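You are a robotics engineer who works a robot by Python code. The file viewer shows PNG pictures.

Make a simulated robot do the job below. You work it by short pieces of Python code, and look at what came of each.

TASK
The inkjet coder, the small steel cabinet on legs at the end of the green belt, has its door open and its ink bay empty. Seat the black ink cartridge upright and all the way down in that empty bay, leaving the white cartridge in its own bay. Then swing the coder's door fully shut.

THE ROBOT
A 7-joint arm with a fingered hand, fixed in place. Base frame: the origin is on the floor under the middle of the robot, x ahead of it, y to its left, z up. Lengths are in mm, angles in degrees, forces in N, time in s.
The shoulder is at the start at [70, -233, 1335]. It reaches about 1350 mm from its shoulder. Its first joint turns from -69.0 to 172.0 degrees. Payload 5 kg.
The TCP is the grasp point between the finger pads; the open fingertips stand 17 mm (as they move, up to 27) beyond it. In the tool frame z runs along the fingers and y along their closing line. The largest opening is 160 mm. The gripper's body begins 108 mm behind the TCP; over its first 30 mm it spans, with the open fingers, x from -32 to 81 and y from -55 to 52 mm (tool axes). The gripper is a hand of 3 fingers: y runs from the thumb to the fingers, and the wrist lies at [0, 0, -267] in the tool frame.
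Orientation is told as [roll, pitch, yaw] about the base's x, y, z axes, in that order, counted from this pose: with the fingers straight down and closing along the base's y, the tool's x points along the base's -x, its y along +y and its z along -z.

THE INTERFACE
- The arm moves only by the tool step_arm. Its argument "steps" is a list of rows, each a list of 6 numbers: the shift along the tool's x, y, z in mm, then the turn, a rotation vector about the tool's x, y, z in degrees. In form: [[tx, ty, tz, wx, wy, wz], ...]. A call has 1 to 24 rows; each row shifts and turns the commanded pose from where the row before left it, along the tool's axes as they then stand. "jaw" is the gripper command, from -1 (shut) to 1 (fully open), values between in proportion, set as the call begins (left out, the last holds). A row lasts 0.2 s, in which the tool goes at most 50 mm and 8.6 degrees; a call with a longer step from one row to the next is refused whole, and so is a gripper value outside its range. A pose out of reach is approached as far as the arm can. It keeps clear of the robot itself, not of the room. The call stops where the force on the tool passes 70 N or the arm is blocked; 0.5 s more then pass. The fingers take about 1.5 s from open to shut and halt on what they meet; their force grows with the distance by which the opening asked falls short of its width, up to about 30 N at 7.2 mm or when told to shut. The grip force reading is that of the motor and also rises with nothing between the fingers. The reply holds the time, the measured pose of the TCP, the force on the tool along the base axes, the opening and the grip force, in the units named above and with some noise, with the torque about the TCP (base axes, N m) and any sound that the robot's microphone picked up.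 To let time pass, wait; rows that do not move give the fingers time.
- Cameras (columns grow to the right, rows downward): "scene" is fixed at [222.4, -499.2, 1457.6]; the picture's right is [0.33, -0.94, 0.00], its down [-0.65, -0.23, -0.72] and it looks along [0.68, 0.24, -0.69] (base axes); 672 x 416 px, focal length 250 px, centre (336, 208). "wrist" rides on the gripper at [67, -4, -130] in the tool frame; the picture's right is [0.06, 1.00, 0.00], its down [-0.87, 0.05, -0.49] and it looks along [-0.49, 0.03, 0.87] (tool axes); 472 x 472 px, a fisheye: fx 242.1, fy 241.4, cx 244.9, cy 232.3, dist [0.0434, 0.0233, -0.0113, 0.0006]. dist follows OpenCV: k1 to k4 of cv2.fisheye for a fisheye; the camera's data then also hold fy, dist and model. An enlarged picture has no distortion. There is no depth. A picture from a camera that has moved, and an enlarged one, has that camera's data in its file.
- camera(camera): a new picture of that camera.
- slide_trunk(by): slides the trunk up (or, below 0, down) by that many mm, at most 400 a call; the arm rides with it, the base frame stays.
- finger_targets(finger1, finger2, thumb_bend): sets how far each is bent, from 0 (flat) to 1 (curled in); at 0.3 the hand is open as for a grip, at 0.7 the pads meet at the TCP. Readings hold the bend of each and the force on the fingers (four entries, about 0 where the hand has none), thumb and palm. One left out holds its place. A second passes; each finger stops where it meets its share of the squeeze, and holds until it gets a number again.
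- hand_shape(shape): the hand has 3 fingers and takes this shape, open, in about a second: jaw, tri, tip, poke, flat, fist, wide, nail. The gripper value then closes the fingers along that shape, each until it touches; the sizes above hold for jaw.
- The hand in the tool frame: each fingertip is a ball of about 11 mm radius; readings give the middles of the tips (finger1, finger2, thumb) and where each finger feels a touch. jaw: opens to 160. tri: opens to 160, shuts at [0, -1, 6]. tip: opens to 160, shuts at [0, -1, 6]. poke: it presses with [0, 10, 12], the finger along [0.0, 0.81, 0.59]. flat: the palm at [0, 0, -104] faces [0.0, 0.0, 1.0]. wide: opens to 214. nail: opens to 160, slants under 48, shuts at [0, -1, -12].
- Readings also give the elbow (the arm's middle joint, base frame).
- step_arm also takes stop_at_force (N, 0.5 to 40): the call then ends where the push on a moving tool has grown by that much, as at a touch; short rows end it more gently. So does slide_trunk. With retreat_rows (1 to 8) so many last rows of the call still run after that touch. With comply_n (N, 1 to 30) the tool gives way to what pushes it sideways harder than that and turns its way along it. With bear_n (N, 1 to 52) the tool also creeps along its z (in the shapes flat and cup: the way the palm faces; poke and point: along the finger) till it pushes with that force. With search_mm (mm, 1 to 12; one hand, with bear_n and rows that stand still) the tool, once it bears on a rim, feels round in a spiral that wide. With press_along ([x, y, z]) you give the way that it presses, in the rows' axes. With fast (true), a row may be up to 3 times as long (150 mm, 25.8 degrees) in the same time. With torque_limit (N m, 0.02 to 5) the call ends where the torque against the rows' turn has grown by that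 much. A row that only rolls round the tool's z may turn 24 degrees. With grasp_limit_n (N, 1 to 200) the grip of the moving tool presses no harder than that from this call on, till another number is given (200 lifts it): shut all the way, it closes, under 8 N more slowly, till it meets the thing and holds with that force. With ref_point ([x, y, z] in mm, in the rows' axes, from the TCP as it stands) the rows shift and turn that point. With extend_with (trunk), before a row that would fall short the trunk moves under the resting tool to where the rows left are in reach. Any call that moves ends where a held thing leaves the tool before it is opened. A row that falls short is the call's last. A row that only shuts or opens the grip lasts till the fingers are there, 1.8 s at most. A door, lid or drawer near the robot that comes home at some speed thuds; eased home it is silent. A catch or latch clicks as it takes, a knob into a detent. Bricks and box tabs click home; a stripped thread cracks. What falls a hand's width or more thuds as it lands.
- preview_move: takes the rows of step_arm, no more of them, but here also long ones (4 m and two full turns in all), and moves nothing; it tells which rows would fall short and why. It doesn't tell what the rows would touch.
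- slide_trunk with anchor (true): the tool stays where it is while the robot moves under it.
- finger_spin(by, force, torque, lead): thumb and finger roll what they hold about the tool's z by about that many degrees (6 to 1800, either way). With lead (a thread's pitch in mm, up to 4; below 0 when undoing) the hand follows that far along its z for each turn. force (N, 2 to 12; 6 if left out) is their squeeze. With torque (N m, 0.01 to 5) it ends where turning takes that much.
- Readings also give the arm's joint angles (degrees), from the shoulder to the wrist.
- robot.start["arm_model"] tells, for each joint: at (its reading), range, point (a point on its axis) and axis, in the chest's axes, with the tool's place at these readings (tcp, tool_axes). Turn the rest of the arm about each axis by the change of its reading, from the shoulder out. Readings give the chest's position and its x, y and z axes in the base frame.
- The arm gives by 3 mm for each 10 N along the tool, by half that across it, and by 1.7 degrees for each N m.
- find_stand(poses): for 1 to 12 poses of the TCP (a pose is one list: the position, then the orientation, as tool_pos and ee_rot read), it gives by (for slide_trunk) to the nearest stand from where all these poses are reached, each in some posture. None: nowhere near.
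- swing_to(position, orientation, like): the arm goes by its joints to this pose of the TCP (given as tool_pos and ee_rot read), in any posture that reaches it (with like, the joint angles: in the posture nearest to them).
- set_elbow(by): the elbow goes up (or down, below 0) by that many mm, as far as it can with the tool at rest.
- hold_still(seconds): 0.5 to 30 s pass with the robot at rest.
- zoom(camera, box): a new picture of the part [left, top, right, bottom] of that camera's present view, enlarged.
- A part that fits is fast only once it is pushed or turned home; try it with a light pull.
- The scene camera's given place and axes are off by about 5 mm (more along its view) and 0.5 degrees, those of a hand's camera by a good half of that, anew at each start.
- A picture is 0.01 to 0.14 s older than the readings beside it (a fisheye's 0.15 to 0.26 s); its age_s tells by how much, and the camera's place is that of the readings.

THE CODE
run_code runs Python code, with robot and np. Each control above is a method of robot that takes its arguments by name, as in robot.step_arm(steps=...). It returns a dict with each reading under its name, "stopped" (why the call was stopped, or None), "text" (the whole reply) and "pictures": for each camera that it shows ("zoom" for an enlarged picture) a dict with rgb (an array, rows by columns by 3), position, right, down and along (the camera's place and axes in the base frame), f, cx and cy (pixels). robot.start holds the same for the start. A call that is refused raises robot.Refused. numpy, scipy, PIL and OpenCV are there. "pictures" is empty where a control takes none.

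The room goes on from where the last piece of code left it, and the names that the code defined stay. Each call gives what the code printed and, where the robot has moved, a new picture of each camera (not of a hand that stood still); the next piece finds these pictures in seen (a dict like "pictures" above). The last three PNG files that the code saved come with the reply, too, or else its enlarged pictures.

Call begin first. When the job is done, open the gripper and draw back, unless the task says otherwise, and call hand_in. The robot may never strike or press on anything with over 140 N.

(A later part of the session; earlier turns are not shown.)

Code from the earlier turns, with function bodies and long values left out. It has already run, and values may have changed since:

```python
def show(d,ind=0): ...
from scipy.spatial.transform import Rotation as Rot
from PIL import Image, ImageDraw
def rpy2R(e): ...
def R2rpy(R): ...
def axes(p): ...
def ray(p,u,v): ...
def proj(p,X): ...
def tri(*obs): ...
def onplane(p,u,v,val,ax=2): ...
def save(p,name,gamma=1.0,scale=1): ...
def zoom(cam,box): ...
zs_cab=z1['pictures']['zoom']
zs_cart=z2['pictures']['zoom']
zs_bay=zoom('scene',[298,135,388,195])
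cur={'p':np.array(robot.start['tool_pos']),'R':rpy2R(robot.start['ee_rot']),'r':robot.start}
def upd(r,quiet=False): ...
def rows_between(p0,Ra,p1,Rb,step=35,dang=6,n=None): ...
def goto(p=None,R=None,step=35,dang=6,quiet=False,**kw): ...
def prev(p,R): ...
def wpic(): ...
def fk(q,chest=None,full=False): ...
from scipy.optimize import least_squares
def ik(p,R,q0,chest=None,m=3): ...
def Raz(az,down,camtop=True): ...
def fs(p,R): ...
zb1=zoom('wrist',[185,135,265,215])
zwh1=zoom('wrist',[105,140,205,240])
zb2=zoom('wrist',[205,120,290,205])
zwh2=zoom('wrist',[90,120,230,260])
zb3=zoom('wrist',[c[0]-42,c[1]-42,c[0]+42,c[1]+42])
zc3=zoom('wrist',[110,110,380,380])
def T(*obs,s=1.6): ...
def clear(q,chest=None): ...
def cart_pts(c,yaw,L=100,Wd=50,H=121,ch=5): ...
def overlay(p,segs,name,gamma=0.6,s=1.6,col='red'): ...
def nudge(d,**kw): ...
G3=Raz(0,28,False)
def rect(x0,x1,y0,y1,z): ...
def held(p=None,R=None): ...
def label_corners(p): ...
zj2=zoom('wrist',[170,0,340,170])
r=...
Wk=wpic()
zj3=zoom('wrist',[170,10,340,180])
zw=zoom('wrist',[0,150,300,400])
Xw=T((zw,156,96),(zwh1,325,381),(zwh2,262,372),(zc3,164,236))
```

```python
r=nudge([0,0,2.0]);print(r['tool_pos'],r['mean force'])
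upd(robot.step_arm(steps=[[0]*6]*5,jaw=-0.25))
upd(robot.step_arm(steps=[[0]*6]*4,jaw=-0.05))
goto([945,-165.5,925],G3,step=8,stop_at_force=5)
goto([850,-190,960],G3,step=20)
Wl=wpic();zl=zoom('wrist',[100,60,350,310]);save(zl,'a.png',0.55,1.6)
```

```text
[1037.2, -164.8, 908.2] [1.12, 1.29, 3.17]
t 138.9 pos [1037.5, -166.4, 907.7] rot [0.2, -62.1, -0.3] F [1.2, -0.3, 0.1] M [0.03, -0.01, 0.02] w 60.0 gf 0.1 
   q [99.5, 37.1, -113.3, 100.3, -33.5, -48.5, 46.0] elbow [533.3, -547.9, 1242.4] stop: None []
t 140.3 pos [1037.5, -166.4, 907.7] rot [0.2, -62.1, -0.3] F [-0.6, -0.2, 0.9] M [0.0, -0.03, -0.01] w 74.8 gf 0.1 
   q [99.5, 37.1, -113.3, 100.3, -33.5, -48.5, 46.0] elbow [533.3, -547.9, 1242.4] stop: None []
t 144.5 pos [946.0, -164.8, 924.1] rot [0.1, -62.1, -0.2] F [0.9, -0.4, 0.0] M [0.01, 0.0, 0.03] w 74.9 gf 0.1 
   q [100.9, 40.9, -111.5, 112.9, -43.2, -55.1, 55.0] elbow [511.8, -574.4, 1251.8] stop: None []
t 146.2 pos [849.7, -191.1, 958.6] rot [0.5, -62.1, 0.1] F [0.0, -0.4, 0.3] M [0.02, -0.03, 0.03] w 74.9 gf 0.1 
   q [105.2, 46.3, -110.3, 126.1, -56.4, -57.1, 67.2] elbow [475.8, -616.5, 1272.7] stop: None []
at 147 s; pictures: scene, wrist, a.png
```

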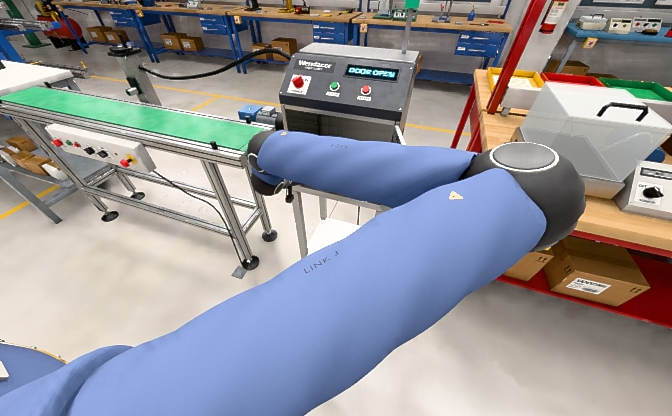

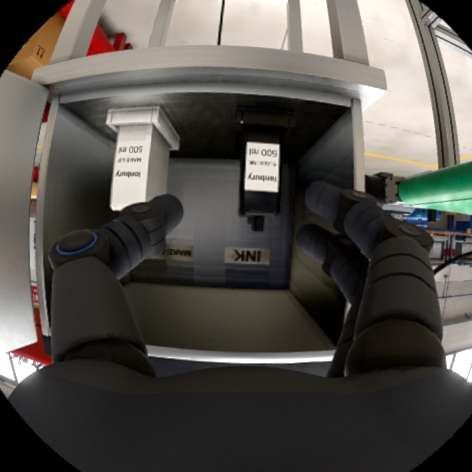

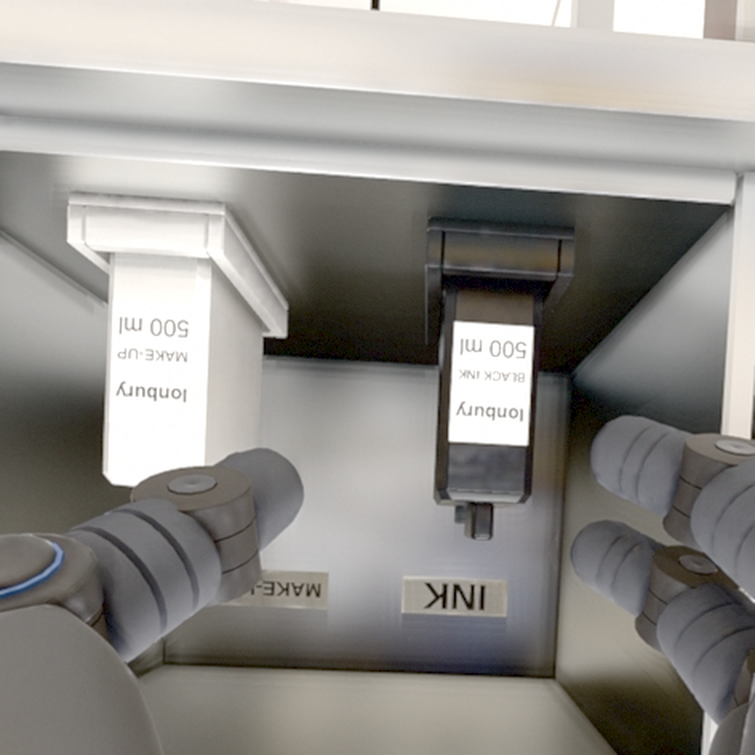

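```python
obs=[(zs_cart,243,120,(983,397,1035.6)),(zs_cart,230,155,(955.3,390.3,1021)),(zs_cart,371,123,(1031,335.5,1021.8)),
(zs_bay,114,261,(981.4,-129.8,835)),(zs_bay,229,282,(981,-202.2,835)),(zs_bay,190,153,(1100.3,-129.9,835)),(zs_bay,295,175,(1100.6,-202.6,835)),
(zs_bay,2,297,(950.6,-67.5,812)),(zs_bay,178,67,(1232.3,-65.6,812)),(zs_cab,128,29,(948.8,-66.2,1104)),(zs_bay,506,372,(983,-375,812)),(zs_bay,386,320,(982,-301,835))]
def corr(p,x):
    q=dict(p);Rc=Rot.from_rotvec(np.radians(x[3:])).as_matrix()
    q['position']=np.array(p['position'])+x[:3]
    for k in ('right','down','along'): q[k]=Rc@np.array(p[k])
    return q
def f(x):
    r=[]
    for p,u,v,X in obs:
        o,d=ray(corr(p,x),u,v);e=np.array(X)-o;r+=list((e-d*(d@e))/2)
    return np.r_[r,x[:3]/6,x[3:]/0.6]
sx=least_squares(f,np.zeros(6));print(sx.x,np.abs(sx.fun[:-6]*2).max());SX=sx.x
goto([760,-100,1100],Raz(0,50,False),step=25,dang=4)
goto([680,0,1200],Raz(0,75,False),step=25,dang=4,jaw=1)
zd=zoom('scene',[370,110,470,315]);save(zd,'a.png',1,1.6)
Wm=wpic()
```

```text
[-3.  -5.  -1.2 -0.8  0.5  0.2] 2.920021763267698
t 149.2 pos [759.7, -97.9, 1101.0] rot [-0.3, -39.9, 0.1] F [-0.1, 0.0, -0.3] M [0.0, 0.0, -0.01] w 75.0 gf 0.0 
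   q [132.6, 30.6, -114.0, 125.7, -70.4, -11.1, 92.5] elbow [449.8, -491.3, 1512.3] stop: None []
t 151.1 pos [681.8, -0.2, 1202.1] rot [0.3, -14.7, -0.2] F [-0.5, -0.9, 0.0] M [0.04, -0.02, 0.01] w 159.0 gf 0.1 
   q [142.7, 20.2, -111.9, 111.2, -69.6, 30.0, 89.7] elbow [409.6, -393.8, 1606.5] stop: None []
at 152 s; pictures: scene, wrist, a.png
```

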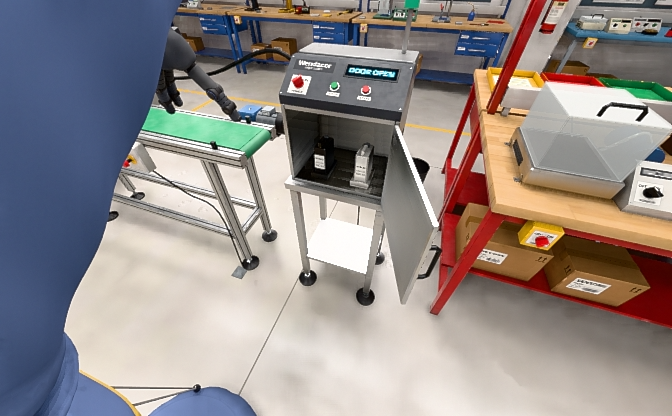

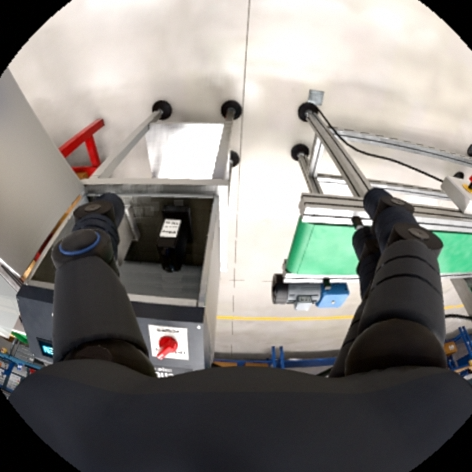

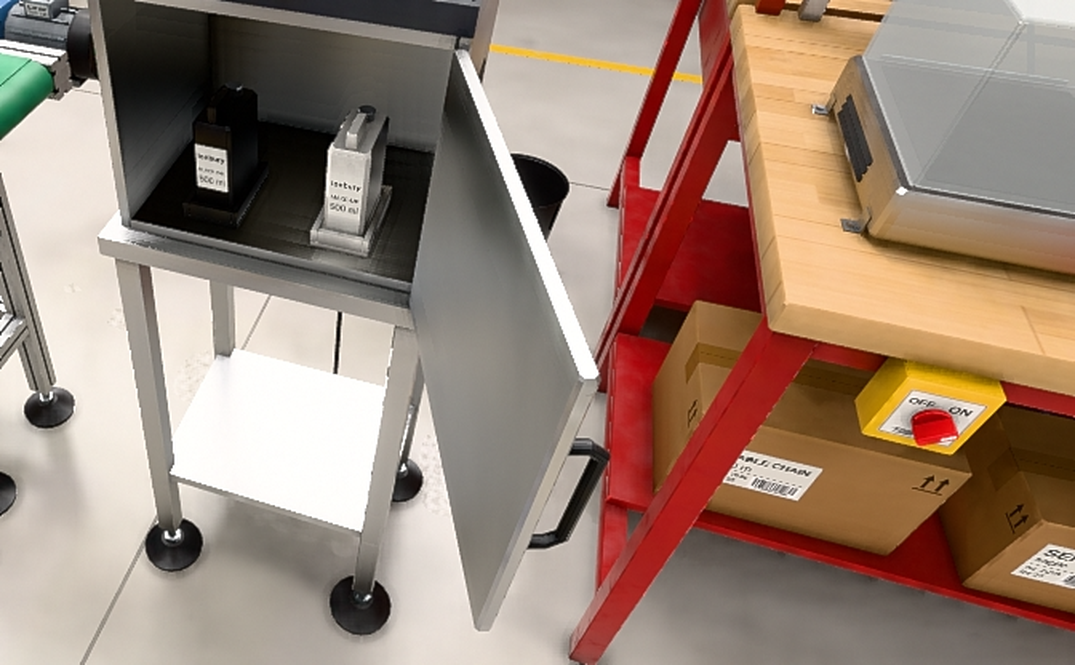

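```python
zdc=corr(zd,SX)
print('free bottom inner',tri((zdc,477/1.6,630/1.6),(Wm,9,67)))
for z in (1112,1118):
    print(z,[onplane(zdc,u/1.6,v/1.6,z) for u,v in [(455,50),(467,50),(581,380),(599,378)]])
for z in (800,806):
    print(z,[onplane(zdc,u/1.6,v/1.6,z) for u,v in [(409,305),(477,630),(489,629)]])
for z in (1020,1010,1000): print('handle top',z,onplane(zdc,600/1.6,452/1.6,z))
for z in (910,900,890): print('handle bot',z,onplane(zdc,560/1.6,536/1.6,z))
for z in (850,900,950): print('bench',z,onplane(zdc,768/1.6,305/1.6,z),onplane(zdc,735/1.6,30/1.6,z))
print('bench foot',onplane(zdc,580/1.6,662/1.6,0))
```

```text
free bottom inner (array([ 567.7, -577.1,  792.8]), array([0.8, 0.8]))
1112 [array([ 940.4, -436. , 1112. ]), array([ 944.3, -446.4, 1112. ]), array([ 565.2, -574.1, 1112. ]), array([ 570.2, -583.6, 1112. ])]
1118 [array([ 927.8, -437.2, 1118. ]), array([ 931.7, -447.4, 1118. ]), array([ 559.2, -572.9, 1118. ]), array([ 564.1, -582.2, 1118. ])]
800 [array([ 929.9, -438.1,  800. ]), array([ 563.1, -575.9,  800. ]), array([ 567.3, -585.1,  800. ])]
806 [array([ 923.4, -438.7,  806. ]), array([ 559.9, -575.2,  806. ]), array([ 564.1, -584.4,  806. ])]
handle top 1020 [ 596.6 -609.2 1020. ]
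handle top 1010 [ 605.2 -611.6 1010. ]
handle top 1000 [ 613.9 -614.  1000. ]
handle bot 910 [ 600.2 -611.5  910. ]
handle bot 900 [ 607.2 -613.4  900. ]
handle bot 890 [ 614.2 -615.4  890. ]
bench 850 [1011.2 -812.2  850. ] [1729.2 -815.5  850. ]
bench 900 [ 945.9 -786.8  900. ] [1604.8 -789.8  900. ]
bench 950 [ 880.6 -761.4  950. ] [1480.3 -764.2  950. ]
bench foot [ 985.6 -847.     0. ]
at 152 s; pictures: none, as the robot has not moved
```

```python
H=np.array([944,-445.,0]);RAD=285;ZD=1060
def door_pose(th,off=33,z=ZD):
    a=np.radians(90+th);u=np.array([np.cos(a),np.sin(a),0]);n=np.array([np.cos(np.radians(th)),np.sin(np.radians(th)),0])
    dn=40+ (70-40)*np.clip(th,0,110)/110
    return H+RAD*u-off*n+[0,0,z], Raz(th*0.95,dn,False)
q=np.array(cur['r']['joint angles'])
for p,R in [([660,-250,1220],Raz(40,75,False)),([660,-480,1220],Raz(80,72,False)),door_pose(110,80,1210),door_pose(110,80)]+[door_pose(t) for t in (110,90,70,50,30,10,0)]:
    q,e=ik(np.array(p),R,q);pts=fk(q,full=True)[2];print(np.array(p),q,round(e,1),'elb',pts[3],'wr',pts[5])
print(prev([660,-250,1220],Raz(40,75,False)))
print(prev(*door_pose(110,80,1210)))
```

```text
[ 660 -250 1220] [ 150.7   47.  -123.   115.9  -71.3   34.9   28.1] 0.0 elb [ 284.6 -625.1 1527.9] wr [ 607.1 -294.4 1477.6]
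[ 660 -480 1220] [ 159.7   55.7 -144.    98.7  -81.    47.3  -46.3] 4.3 elb [ 212.6 -687.4 1487. ] wr [ 644.1 -559.8 1471.9]
[ 703.5 -617.7 1210. ] [ 152.2   58.7 -144.    84.1  -81.    45.6  -83.1] 82.0 elb [ 239.8 -704.4 1443.9] wr [ 689.2 -681.7 1428.9]
[ 703.5 -617.7 1060. ] [ 141.8   60.7 -144.    84.3  -81.    42.4  -87.7] 28.8 elb [ 274.  -714.8 1395.7] wr [ 713.5 -697.2 1299.6]
[ 687.5 -573.5 1060. ] [ 143.6   60.4 -144.    89.8  -81.    42.9  -83. ] 15.2 elb [ 268.7 -713.3 1404. ] wr [ 704.2 -657.1 1304.9]
[ 659. -478. 1060.] [ 145.5   68.3 -136.7  104.1  -75.1   39.5  -49.5] 0.0 elb [ 222.  -748.2 1358.4] wr [ 650.  -592.4 1300.8]
[ 664.9 -378.5 1060. ] [ 143.2   71.8 -130.7  116.9  -61.8   29.3  -14.6] 0.0 elb [ 209.5 -760.3 1330.7] wr [ 610.3 -504.3 1288.8]
[ 704.5 -287.1 1060. ] [ 137.9   67.2 -126.7  124.5  -50.4   12.4   14.7] 0.0 elb [ 249.6 -741.8 1350.4] wr [ 597.6 -403.7 1274.7]
[ 772.9 -214.7 1060. ] [ 132.2   55.9 -124.   125.4  -46.2   -6.9   39.8] 0.0 elb [ 335.  -683.3 1396.5] wr [ 616.6 -299.6 1258.8]
[ 862.  -170.1 1060. ] [ 127.6   41.5 -122.9  119.   -50.5  -21.8   63.1] 0.0 elb [ 430.5 -584.3 1436.9] wr [ 668.8 -202.4 1241. ]
[ 911. -160. 1060.] [ 125.6   34.3 -123.1  113.1  -55.1  -26.2   74. ] 0.0 elb [ 471.9 -526.1 1447.6] wr [ 706.7 -160.  1231.4]
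every row is in reach
fingertips at the last pose, as now bent (base frame): [[593.0, -190.0, 1209.0], [615.0, -171.0, 1217.0], [721.0, -320.0, 1215.0]]
would fall short: row 11, 12 (row 11: joint 3, 5 at its end (1 is at the shoulder); short by 48.0 mm and 8.0 degrees; another posture of the arm reaches the last pose; with extend_with the robot looks for a place from which the rows are in reach)
fingertips at the last pose, as now bent (base frame): [[620.0, -652.0, 1200.0], [613.0, -625.0, 1210.0], [793.0, -594.0, 1207.0]]
at 152 s; pictures: scene, wrist
```

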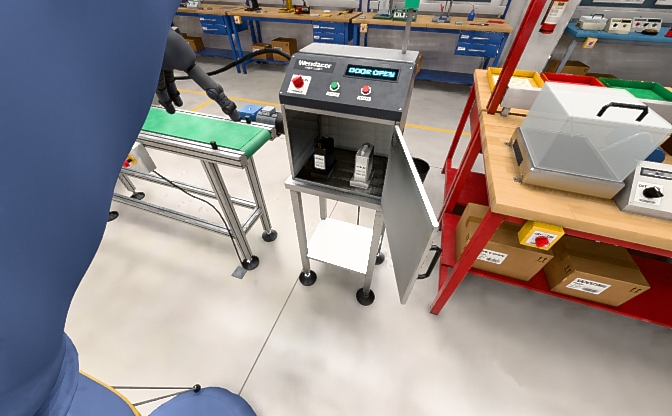

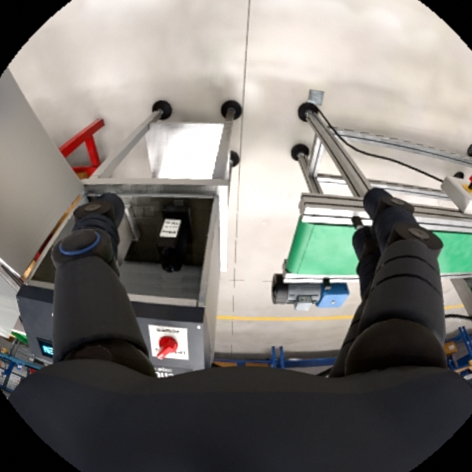

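```python
ch=np.array(cur['r']['chest position'])
for dz in (150,280):
    q=np.array(cur['r']['joint angles']);print(dz)
    for p,R in [([680,0,1200],Raz(0,75,False)),([660,-250,1200],Raz(40,72,False)),([660,-480,1190],Raz(80,70,False)),door_pose(110,70,1170),door_pose(110,70)]+[door_pose(t) for t in (110,90,70,50,30,10,0)]:
        q,e=ik(np.array(p),R,q,chest=ch+[0,0,dz]);pts=fk(q,ch+[0,0,dz],full=True)[2];print(np.array(p),q,round(e,1),'elb',pts[3])
```

```text
150
[ 680    0 1200] [ 132.7   19.5 -115.7  118.1  -64.2   15.9   96.3] 0.0 elb [ 476.3 -391.7 1688.9]
[ 660 -250 1200] [ 139.1   53.1 -125.4  126.2  -62.1   16.7   32.7] 0.0 elb [ 321.3 -666.9 1592.3]
[ 660 -480 1190] [ 146.    67.5 -138.2  107.   -74.2   33.6  -42. ] 0.0 elb [ 224.9 -745.  1515. ]
[ 700.1 -608.3 1170. ] [ 139.    60.6 -144.    84.8  -81.    42.1  -88.3] 10.4 elb [ 284.5 -714.5 1535.6]
[ 700.1 -608.3 1060. ] [ 130.8   62.4 -144.    85.9  -73.5   38.6  -86.4] 0.0 elb [ 300.1 -723.2 1493.1]
[ 687.5 -573.5 1060. ] [ 131.6   63.7 -142.4   91.4  -72.7   36.5  -81.4] 0.0 elb [ 289.3 -729.2 1489.7]
[ 659. -478. 1060.] [ 132.3   72.1 -136.3  106.6  -65.    30.1  -49.5] 0.0 elb [ 232.7 -762.1 1445.7]
[ 664.9 -378.5 1060. ] [ 129.2   74.3 -132.2  118.5  -52.5   18.6  -19. ] 0.0 elb [ 223.1 -768.8 1426.5]
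[ 704.5 -287.1 1060. ] [ 123.2   68.7 -129.   125.4  -41.2    0.6    7.6] 0.0 elb [ 274.7 -748.3 1440. ]
[ 772.9 -214.7 1060. ] [ 117.2   56.9 -125.7  125.7  -37.   -19.5   31.7] 0.0 elb [ 373.7 -689.7 1465.4]
[ 862.  -170.1 1060. ] [ 112.9   42.6 -123.   118.7  -43.5  -34.8   56.8] 0.0 elb [ 476.8 -592.6 1483.9]
[ 911. -160. 1060.] [ 111.1   35.5 -122.   112.5  -50.2  -39.2   69.4] 0.0 elb [ 519.3 -535.9 1486.3]
280
[ 680    0 1200] [ 123.3   17.4 -120.3  120.1  -60.5    3.6   98.9] 0.0 elb [ 534.2 -373.2 1748.1]
[ 660 -250 1200] [ 129.    53.3 -130.3  128.2  -55.     3.8   31.4] 0.0 elb [ 362.1 -669.  1670.3]
[ 660 -480 1190] [ 136.8   69.8 -141.5  109.2  -64.    25.5  -41.5] 0.0 elb [ 237.3 -754.8 1600.3]
[ 700.1 -608.3 1170. ] [ 129.2   62.6 -144.    86.1  -71.7   37.9  -85.9] 0.0 elb [ 302.7 -724.4 1615.2]
[ 700.1 -608.3 1060. ] [ 119.1   62.9 -143.4   85.3  -61.9   34.7  -83.8] 0.0 elb [ 324.  -725.4 1571. ]
[ 687.5 -573.5 1060. ] [ 119.7   64.  -142.2   90.6  -61.4   31.9  -79.7] 0.0 elb [ 314.6 -730.5 1569.7]
[ 659. -478. 1060.] [ 118.9   71.6 -136.7  104.9  -53.9   24.2  -51.3] 0.0 elb [ 258.5 -760.3 1536.9]
[ 664.9 -378.5 1060. ] [ 114.7   73.1 -132.9  115.9  -41.9   11.6  -24.2] 0.0 elb [ 251.6 -764.9 1519.2]
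[ 704.5 -287.1 1060. ] [ 108.2   67.5 -129.4  122.   -30.8   -6.7   -0.6] 0.0 elb [ 305.7 -743.2 1516.2]
[ 772.9 -214.7 1060. ] [ 102.2   56.6 -125.3  121.9  -26.4  -27.    21.2] 0.0 elb [ 400.4 -687.4 1512.9]
[ 862.  -170.1 1060. ] [  97.7   43.7 -120.3  114.7  -33.7  -43.3   45. ] 0.0 elb [ 495.3 -600.2 1502.4]
[ 911. -160. 1060.] [  95.5   37.4 -117.3  108.4  -41.8  -48.7   57.7] 0.0 elb [ 534.1 -550.4 1491.4]
at 152 s; pictures: none, as the robot has not moved
```

```python
upd(robot.slide_trunk(by=345,anchor=True))
def camdist(q):
    pts=fk(q,full=True)[2];a,b=pts[1],pts[3];X=np.array([222.4,-499.2,1457.6]);t=np.clip((X-a)@(b-a)/((b-a)@(b-a)),0,1);return np.linalg.norm(a+t*(b-a)-X)
goto([660,-250,1200],Raz(40,72,False),step=30,dang=5,jaw=-0.97)
q=np.array(cur['r']['joint angles'])
for p,R in [([660,-480,1190],Raz(80,70,False)),door_pose(110,70,1170),door_pose(110,70)]+[door_pose(t) for t in (110,90,70,50,30,10,0)]:
    q,e=ik(np.array(p),R,q);pts=fk(q,full=True)[2];print(np.array(p),q,round(e,1),'elb',pts[3],round(camdist(q)))
print(prev(*door_pose(110,70,1185)))
Wn=wpic();print(cur['r']['fingertips'])
```

```text
t 157.3 pos [680.8, -0.6, 1200.1] rot [0.3, -14.7, -0.2] F [-0.3, 0.1, 0.0] M [0.03, -0.02, 0.02] w 159.0 gf 0.1 
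   q [119.2, 15.8, -123.4, 120.5, -57.8, -2.3, 100.1] elbow [559.1, -355.1, 1782.2] stop: None []
t 160.3 pos [659.6, -249.2, 1200.1] rot [-0.5, -18.1, 40.0] F [1.1, 0.6, 0.7] M [0.0, -0.01, 0.0] w 85.9 gf 0.1 
   q [117.5, 55.3, -123.4, 128.7, -57.3, -4.0, 29.9] elbow [383.6, -677.6, 1671.5] stop: None []
[ 660 -480 1190] [ 122.7   72.5 -130.7  108.9  -63.9   19.9  -43.2] 0.0 elb [ 247.9 -766.9 1612.3] 130
[ 700.1 -608.3 1170. ] [ 121.8   64.  -140.3   86.2  -68.1   34.4  -85. ] 0.0 elb [ 312.1 -734.4 1643.5] 133
[ 700.1 -608.3 1060. ] [ 111.    62.9 -139.8   83.8  -58.1   32.2  -83.6] 0.0 elb [ 338.6 -728.8 1599.9] 109
[ 687.5 -573.5 1060. ] [ 111.5   63.9 -138.7   89.1  -57.5   29.2  -79.7] 0.0 elb [ 330.1 -733.5 1599.4] 109
[ 659. -478. 1060.] [ 109.6   70.8 -133.4  103.   -49.5   21.3  -52.6] 0.0 elb [ 276.6 -761.1 1573.2] 105
[ 664.9 -378.5 1060. ] [ 104.8   71.9 -129.7  113.6  -37.4    8.6  -27. ] 0.0 elb [ 271.2 -764.4 1555.2] 99
[ 704.5 -287.1 1060. ] [  98.4   66.4 -126.1  119.3  -26.5   -9.6   -4.9] 0.0 elb [ 322.4 -742.2 1541.8] 81
[ 772.9 -214.7 1060. ] [  92.7   56.2 -121.9  118.9  -21.9  -29.7   15.2] 0.0 elb [ 409.  -688.4 1523.3] 77
[ 862.  -170.1 1060. ] [  88.2   44.3 -116.   111.6  -28.1  -46.5   36.5] 0.0 elb [ 494.  -607.7 1497.6] 111
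[ 911. -160. 1060.] [  85.6   38.6 -111.9  105.4  -35.6  -52.7   47.5] 0.0 elb [ 527.7 -562.5 1478.7] 133
every row is in reach
fingertips at the last pose, as now bent (base frame): [[678.0, -627.0, 1174.0], [667.0, -601.0, 1184.0], [737.0, -598.0, 1180.0]]
[[14.8, 19.1, 6.0], [-14.4, 23.1, 6.4], [0.2, -26.9, 5.0]]
at 162 s; pictures: scene, wrist
```

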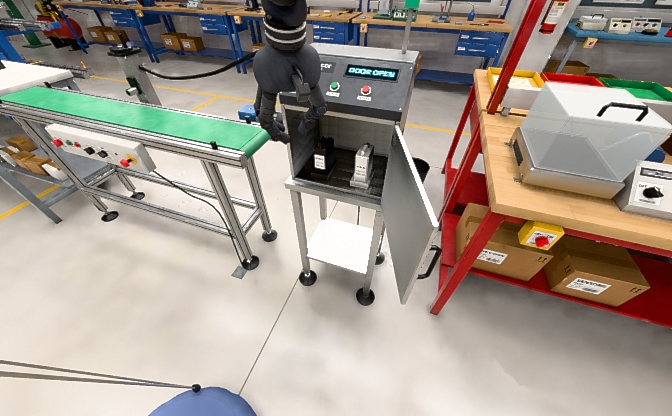

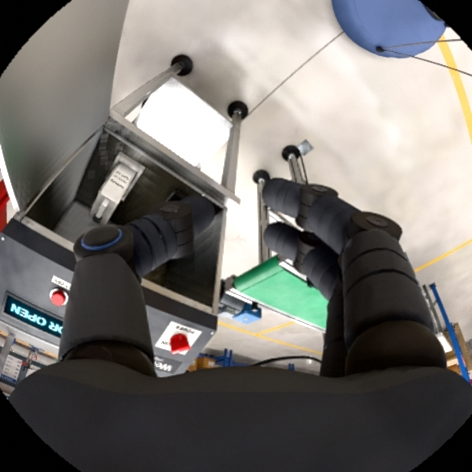

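```python
goto([670,-470,1195],Raz(78,70,False),step=30,dang=5)
goto(*door_pose(110,70,1180),step=25,dang=4)
Wo=wpic();print(cur['r']['fingertips'])
def door_segs(th):
    a=np.radians(90+th);u=np.array([np.cos(a),np.sin(a),0]);n=np.array([np.cos(np.radians(th)),np.sin(np.radians(th)),0]);S=[]
    for o in (6,-6):
        P=[H+u*r+n*o+[0,0,z] for r,z in [(0,796),(400,796),(400,1112),(0,1112)]];S+=[(P[i],P[(i+1)%4]) for i in range(4)]
    return S
overlay(Wo,door_segs(110),'a.png',0.9)
```

```text
t 165.2 pos [670.4, -471.1, 1195.5] rot [0.3, -20.3, 78.0] F [0.3, -0.1, 0.9] M [0.0, -0.02, -0.02] w 0.1 gf 29.8 
   q [114.5, 73.5, -119.7, 109.0, -67.0, 18.1, -41.1] elbow [251.4, -764.0, 1594.1] stop: None []
t 167.1 pos [700.1, -607.3, 1180.4] rot [-0.2, -20.1, 104.6] F [-0.4, -0.1, 0.5] M [0.0, -0.04, -0.02] w 0.1 gf 30.1 
   q [114.7, 67.7, -126.1, 86.3, -76.6, 29.6, -87.5] elbow [299.8, -740.3, 1615.4] stop: None []
[[15.3, 3.8, 5.5], [-15.1, 4.6, 4.8], [-0.3, -4.2, 3.0]]
at 168 s; pictures: scene, wrist, a.png
```

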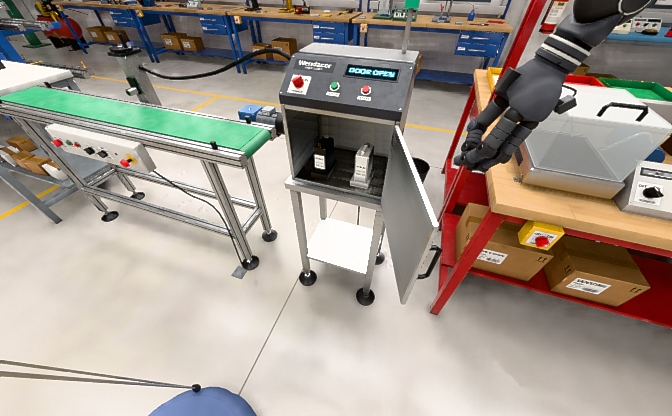

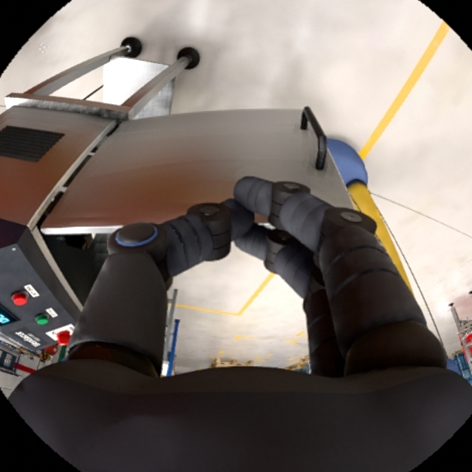

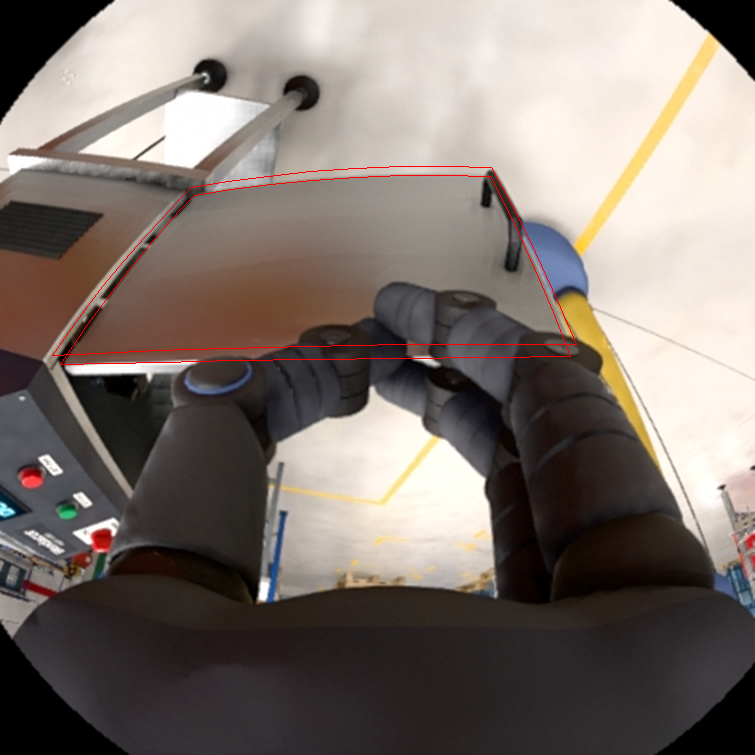

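```python
upd(robot.step_arm(steps=[[0]*6]*4,jaw=-0.85))
goto(*door_pose(110,60),step=10,stop_at_force=6)
goto(*door_pose(110,33),step=4,stop_at_force=8)
def arc(th0,th1,dth=2.0,off=33,**kw):
    n=int(np.ceil(abs(th1-th0)/dth));rows=[];p,R=cur['p'],cur['R']
    for t in np.linspace(th0,th1,n+1)[1:]:
        p1,R1=door_pose(t,off);rows+=rows_between(p,R,p1,R1,n=1);p,R=p1,R1
    r=upd(robot.step_arm(steps=rows,**kw));
    print([l for l in r['text'].split('\n') if any(w in l for w in ('reach','sound','click','thud','touch','heard'))])
    return r
r=arc(110,90,1.5,stop_at_force=12)
```

```text
t 171.4 pos [700.1, -607.1, 1180.2] rot [0.1, -19.7, 104.4] F [0.1, -0.5, 0.2] M [-0.01, 0.02, 0.03] w 10.2 gf 0.2 
   q [114.7, 67.7, -126.1, 86.3, -76.5, 29.4, -87.3] elbow [302.1, -741.3, 1615.7] stop: None []
t 176.8 pos [697.2, -600.6, 1059.0] rot [0.1, -19.7, 104.4] F [0.3, 0.2, 0.7] M [0.0, 0.02, 0.03] w 10.2 gf 0.1 
   q [102.3, 66.7, -124.5, 84.9, -65.8, 26.2, -86.0] elbow [316.8, -735.6, 1569.4] stop: None []
t 178.8 pos [686.8, -572.8, 1059.6] rot [0.1, -20.3, 104.6] F [-0.4, -0.4, 0.0] M [0.01, 0.01, -0.01] w 10.2 gf 0.1 
   q [101.9, 67.4, -123.2, 88.5, -65.6, 24.9, -83.2] elbow [313.9, -740.7, 1567.3] stop: None []
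t 183.4 pos [659.1, -478.3, 1059.9] rot [-0.5, -25.8, 85.6] F [0.0, 0.0, 0.3] M [-0.01, 0.02, 0.01] w 10.3 gf 0.2 
   q [96.7, 73.9, -116.2, 103.1, -55.7, 18.4, -55.1] elbow [258.4, -762.3, 1541.5] stop: None []
[]
at 183 s; pictures: scene, wrist
```

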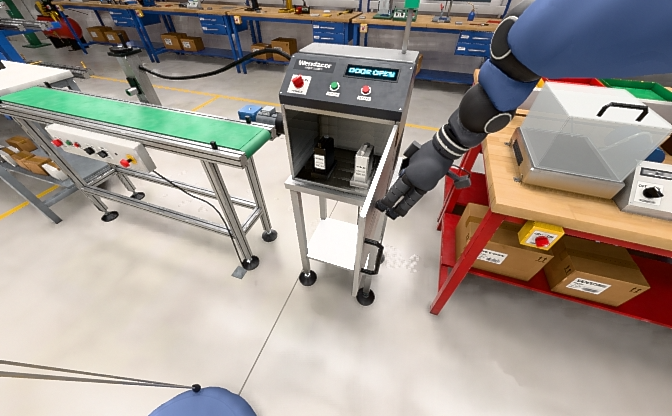

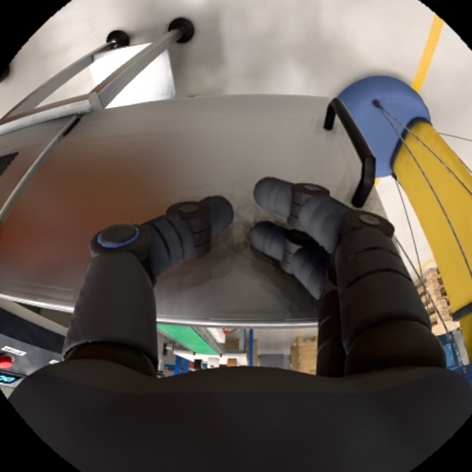

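```python
r=arc(90,60,1.5,stop_at_force=10);print(camdist(r['joint angles']))
if not r['stopped']:
    r=arc(60,35,1.5,stop_at_force=10);print(camdist(r['joint angles']))
Wp=wpic();overlay(Wp,door_segs(35),'a.png',0.9)
```

```text
t 190.1 pos [681.2, -331.2, 1061.7] rot [0.4, -33.2, 56.7] F [0.2, 0.5, 0.2] M [0.0, -0.02, 0.0] w 10.7 gf 0.0 
   q [87.3, 72.1, -110.9, 116.9, -37.3, -1.8, -17.8] elbow [276.1, -757.9, 1522.6] stop: None []
[]
86.3816821487855
t 195.6 pos [751.3, -230.0, 1061.3] rot [-0.3, -40.6, 33.6] F [-0.3, 0.3, 0.1] M [0.03, 0.04, -0.01] w 10.7 gf 0.2 
   q [81.6, 61.8, -108.5, 119.5, -26.6, -26.8, 5.7] elbow [361.2, -710.8, 1491.5] stop: None []
[]
57.31716729785086
at 196 s; pictures: scene, wrist, a.png
```

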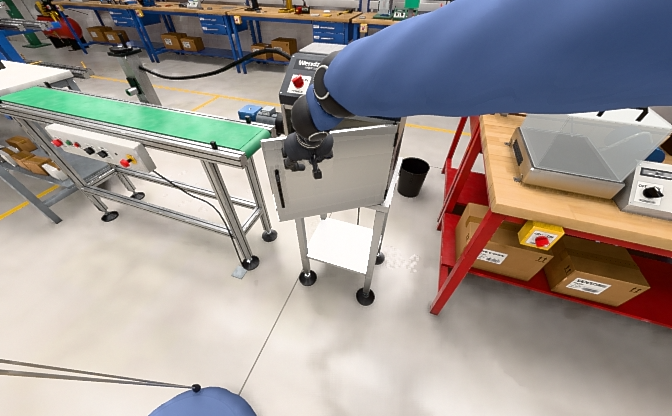

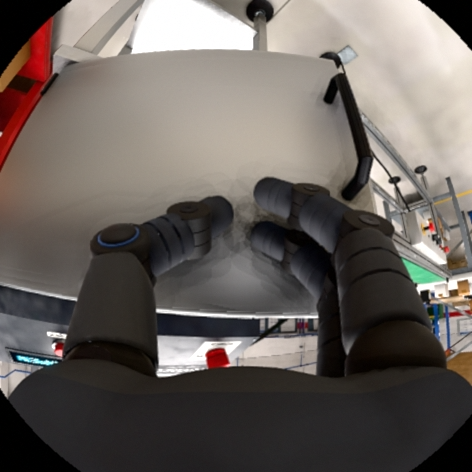

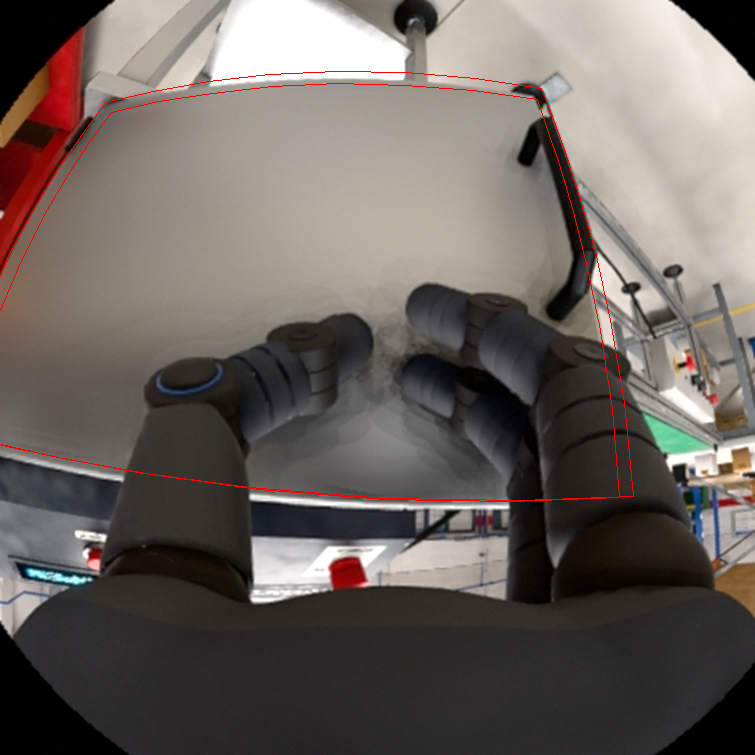

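```python
r=upd(robot.set_elbow(by=90));print(camdist(r['joint angles']))
r=arc(35,15,1.5,stop_at_force=10);print(camdist(r['joint angles']))
if not r['stopped']:
    r=arc(15,4,0.7,stop_at_force=8);print(camdist(r['joint angles']));print(r['text'])
```

```text
t 198.0 pos [751.0, -229.9, 1061.6] rot [-0.3, -40.8, 33.6] F [0.4, 0.6, 0.0] M [-0.04, 0.02, 0.04] w 10.7 gf 0.1 
   q [100.9, 55.5, -135.0, 120.0, -14.6, -25.3, 11.4] elbow [409.6, -679.7, 1582.3] stop: None []
109.27956512468988
t 202.6 pos [839.8, -177.7, 1057.7] rot [0.3, -45.9, 14.2] F [0.5, -0.8, -0.8] M [0.02, 0.0, 0.01] w 10.7 gf 0.0 
   q [87.6, 47.5, -117.8, 113.6, -22.8, -43.1, 28.7] elbow [470.8, -623.2, 1510.7] stop: None []
[]
107.06360633194508
t 206.3 pos [892.6, -163.9, 1060.2] rot [-0.1, -48.9, 3.9] F [0.2, 0.5, -0.1] M [-0.02, 0.0, 0.01] w 10.7 gf 0.1 
   q [85.9, 41.1, -114.0, 108.3, -30.5, -51.2, 41.8] elbow [512.5, -576.8, 1496.8] stop: None [('heard', 'click')]
['heard: click']
128.46902346921917
t: 206.3
tool_pos: [892.6, -163.9, 1060.2]
ee_rot: [-0.1, -48.9, 3.9]
contact_force: [0.2, 0.5, -0.1]
moment: [-0.02, 0.0, 0.01]
width: 10.7
grasp_force: 0.1
shape: jaw
bend: [0.67, 0.67, 0.67]
finger forces: [0.0, 0.0, 0.1, 0.1, 0.0, 0.1]
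fingertips: [[14.5, 15.9, 5.8], [-15.1, 15.6, 5.6], [-0.4, -17.2, 4.8]]
joint angles: [85.9, 41.1, -114.0, 108.3, -30.5, -51.2, 41.8]
elbow: [512.5, -576.8, 1496.8]
joints allow a turn about the tool's z of: [280.0, -230.0]
trunk travel left (down, up): [-935.0, 5.0]
chest position: [6.8, -6.2, 1543.2]
chest axes: [[1.0, 0.0, -0.0047], [0.0, 1.0, 0.0041], [0.0047, -0.0041, 1.0]]
heard: click
at 206 s; pictures: scene, wrist
```

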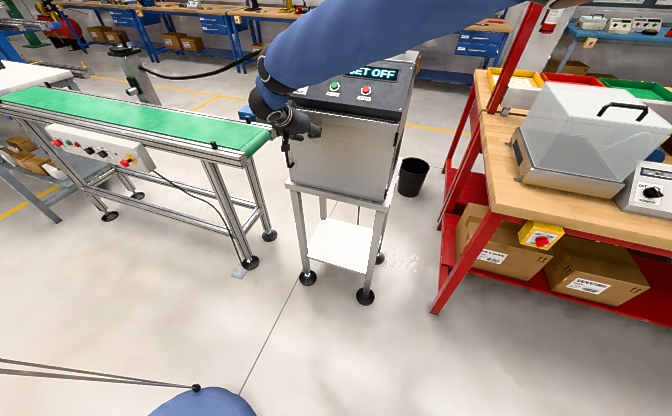

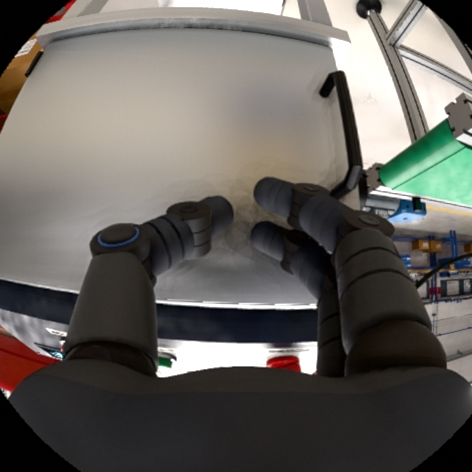

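```python
r=goto([920,-160,1060],Raz(0,40,False),step=1.2,stop_at_force=5)
r=upd(robot.hold_still(seconds=0.6));print(r['mean force'],r.get('touch'))
goto([800,-130,1090],Raz(0,45,False),step=15)
goto([720,60,1150],Raz(0,60,False),step=25,dang=4,jaw=1)
upd(robot.hold_still(seconds=3))
ze=zoom('scene',[260,45,440,215]);save(ze,'a.png',1,1.6)
zf=zoom('scene',[270,95,330,190]);save(zf,'b.png',1,1.6)
```

```text
t 210.2 pos [905.5, -162.2, 1060.0] rot [0.1, -49.6, 1.5] F [-1.7, -0.2, -0.2] M [0.02, 0.01, 0.02] w 10.4 gf 0.0 
   q [84.3, 39.7, -112.8, 105.9, -30.9, -52.6, 43.0] elbow [521.2, -565.5, 1492.4] stop: stopped in row 17: the force on the tool changed by as much as was asked; the commanded pose now lies on the row's line, as far along as the tool got []
t 210.8 pos [907.5, -161.4, 1060.8] rot [0.2, -49.5, 1.0] F [-1.7, -0.6, -0.5] M [-0.01, 0.01, 0.06] w 11.6 gf 0.0 
   q [84.3, 39.6, -112.3, 105.9, -32.0, -52.8, 43.9] elbow [522.4, -566.7, 1491.0] stop: None []
[-1.96, -0.14, -0.54] [None, [-21.3, 15.0, 17.7], None]
t 213.5 pos [799.9, -128.5, 1088.1] rot [-0.2, -45.2, 0.0] F [0.1, 0.9, 0.1] M [0.01, -0.03, 0.0] w 11.1 gf 0.0 
   q [84.5, 37.9, -106.5, 118.1, -60.2, -57.3, 70.2] elbow [533.0, -548.0, 1489.7] stop: None []
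t 215.8 pos [721.3, 60.0, 1150.3] rot [-0.5, -30.3, 0.0] F [0.0, -0.1, -0.5] M [0.0, -0.03, 0.0] w 159.2 gf 0.0 
   q [104.7, 11.1, -114.9, 117.0, -72.1, -26.3, 105.2] elbow [612.1, -304.8, 1662.4] stop: None []
t 218.8 pos [720.0, 59.6, 1149.6] rot [-0.3, -30.2, 0.1] F [-0.8, -0.4, 0.0] M [0.0, 0.02, -0.02] w 159.2 gf 0.0 
   q [104.6, 11.0, -114.9, 117.0, -72.1, -26.3, 105.2] elbow [614.4, -306.8, 1658.7] stop: None []
at 219 s; pictures: scene, wrist, a.png, b.png
```

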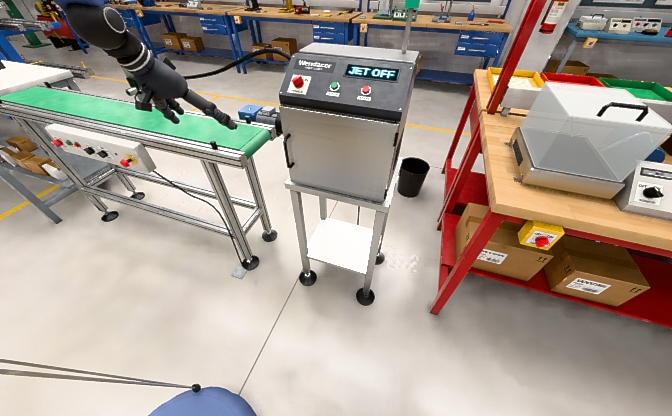

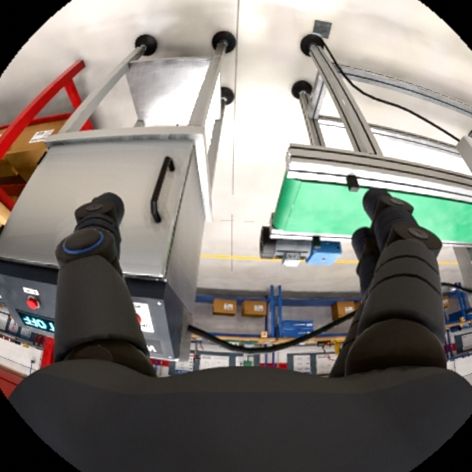

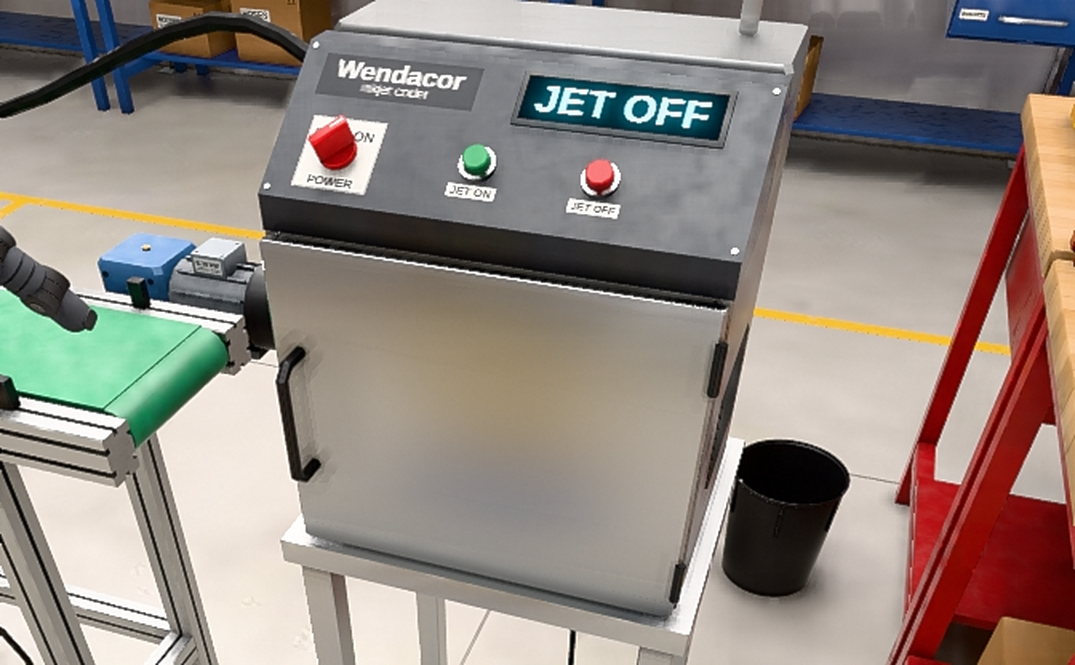

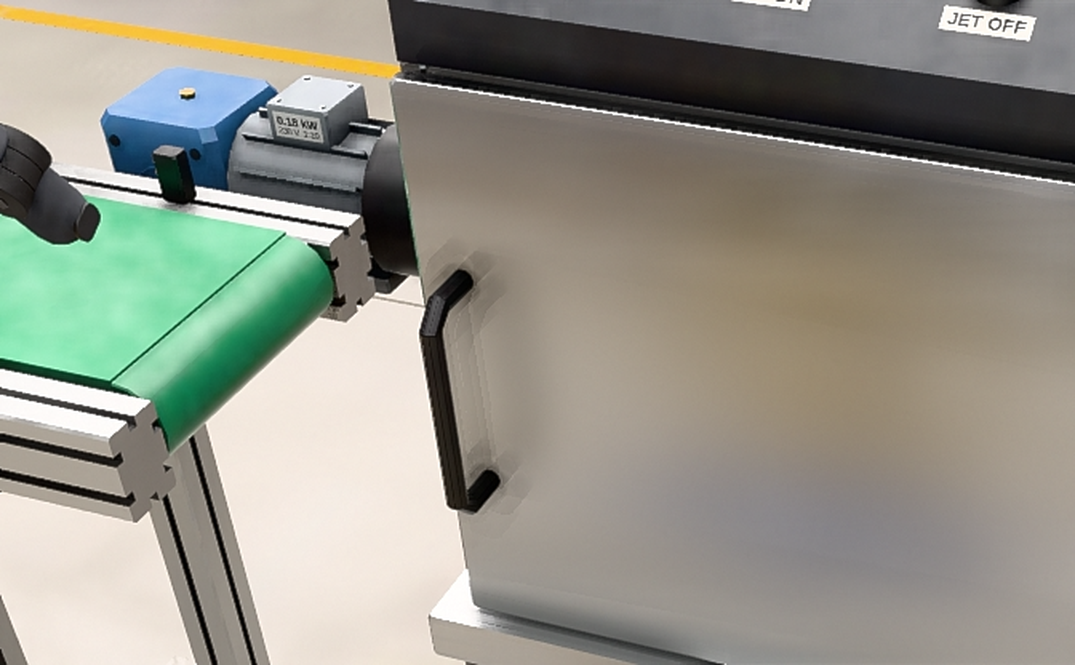

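```python
zg=zoom('wrist',[95,125,265,295]);overlay(zg,[],'a.png',1.0)
zec=corr(ze,SX)
print(onplane(zec,261/1.6,241/1.6,1112),onplane(zec,724/1.6,310/1.6,1112))
```

```text
[ 939.1  -51.9 1112. ] [ 951.5 -443.2 1112. ]
at 219 s; pictures: a.png
```

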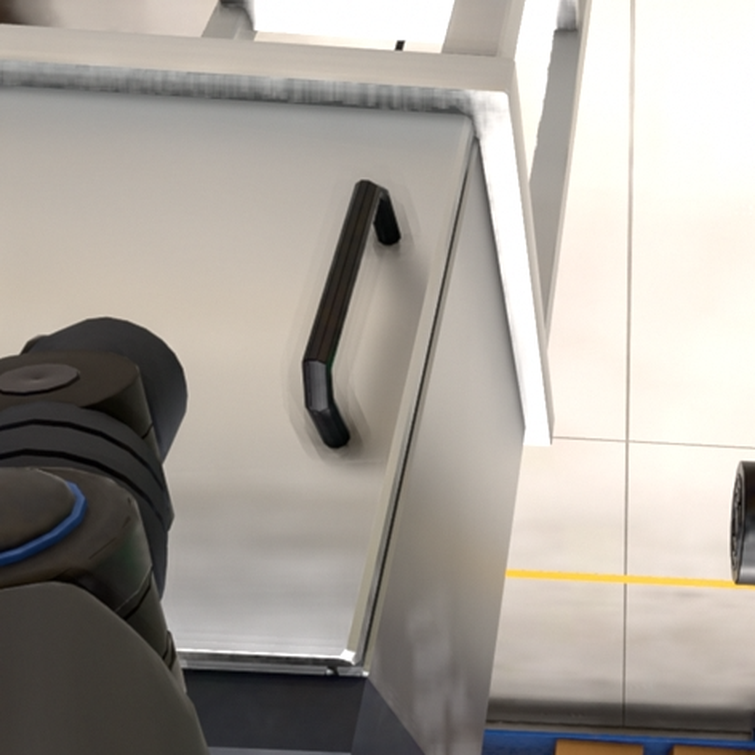

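```python
g=zg['rgb'].astype(float).mean(2)
for V in (300,400,500,600):
    v=int(V/1.6);u0=int((478-(V-140)*0.232)/1.6)
    us=np.arange(u0-14,u0+8)
    print(V,[int(g[v,u]) for u in us]);print('   x',[round(float(onplane(zg,u,v,-51,1)[0]),1) for u in us[::3]])
# door's bottom edge, direction along the cabinet front
for U,V in [(10,90),(240,101),(465,117)]: print(onplane(zg,U/1.6,V/1.6,802))
for U,V in [(10,59),(240,72),(500,90)]: print('table',onplane(zg,U/1.6,V/1.6,800))
Image.fromarray(zg['rgb'][340:440,170:270]).resize((800,800),Image.BICUBIC).save('a.png')
```

```text
300 [131, 130, 130, 134, 162, 173, 172, 171, 169, 170, 173, 175, 154, 69, 73, 139, 143, 150, 178, 186, 183, 183]
   x [910.8, 917.0, 923.5, 930.3, 937.3, 944.7, 952.4, 960.5]
400 [135, 135, 136, 141, 162, 168, 165, 166, 166, 165, 159, 164, 168, 105, 47, 96, 134, 131, 142, 172, 175, 176]
   x [912.3, 918.1, 924.2, 930.5, 937.1, 944.0, 951.1, 958.5]
500 [163, 163, 163, 164, 169, 164, 160, 159, 161, 162, 161, 130, 110, 114, 115, 58, 37, 96, 128, 127, 125, 125]
   x [911.4, 916.9, 922.5, 928.3, 934.4, 940.7, 947.3, 954.1]
600 [161, 161, 159, 159, 161, 155, 148, 149, 149, 149, 151, 135, 100, 101, 111, 93, 38, 48, 103, 117, 117, 118]
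   x [912.7, 917.9, 923.2, 928.7, 934.4, 940.3, 946.5, 952.8]
[ 937.4 -306.1  802. ]
[ 934.4 -180.1  802. ]
[934.9 -56.8 802. ]
table [ 919.3 -296.7  800. ]
table [ 917.6 -174.6  800. ]
table [917.6 -35.7 800. ]
at 219 s; pictures: a.png
```

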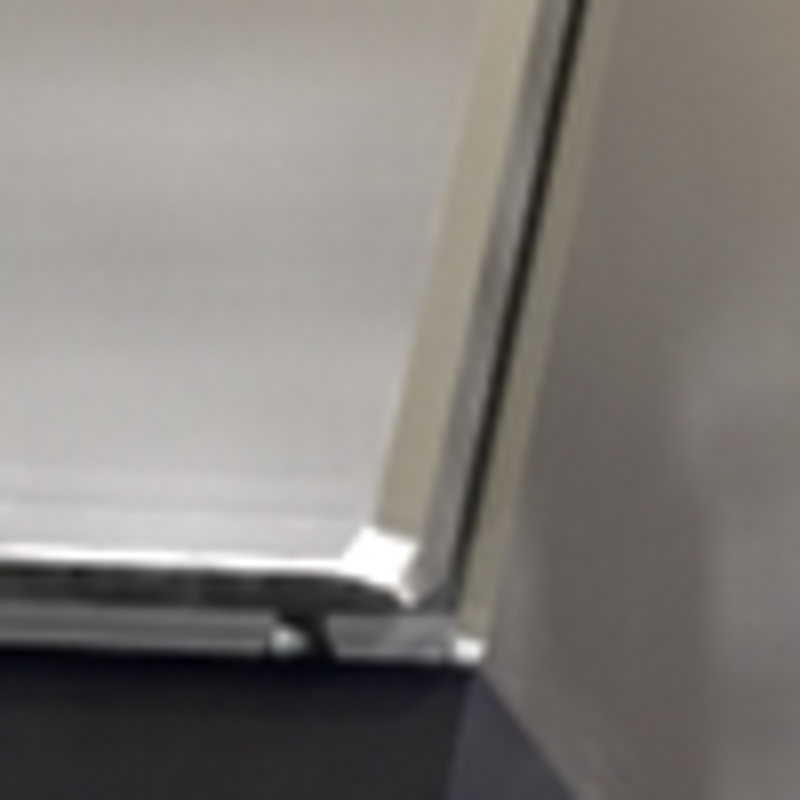

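Request:
hand_in()

```text
Handed in.
```

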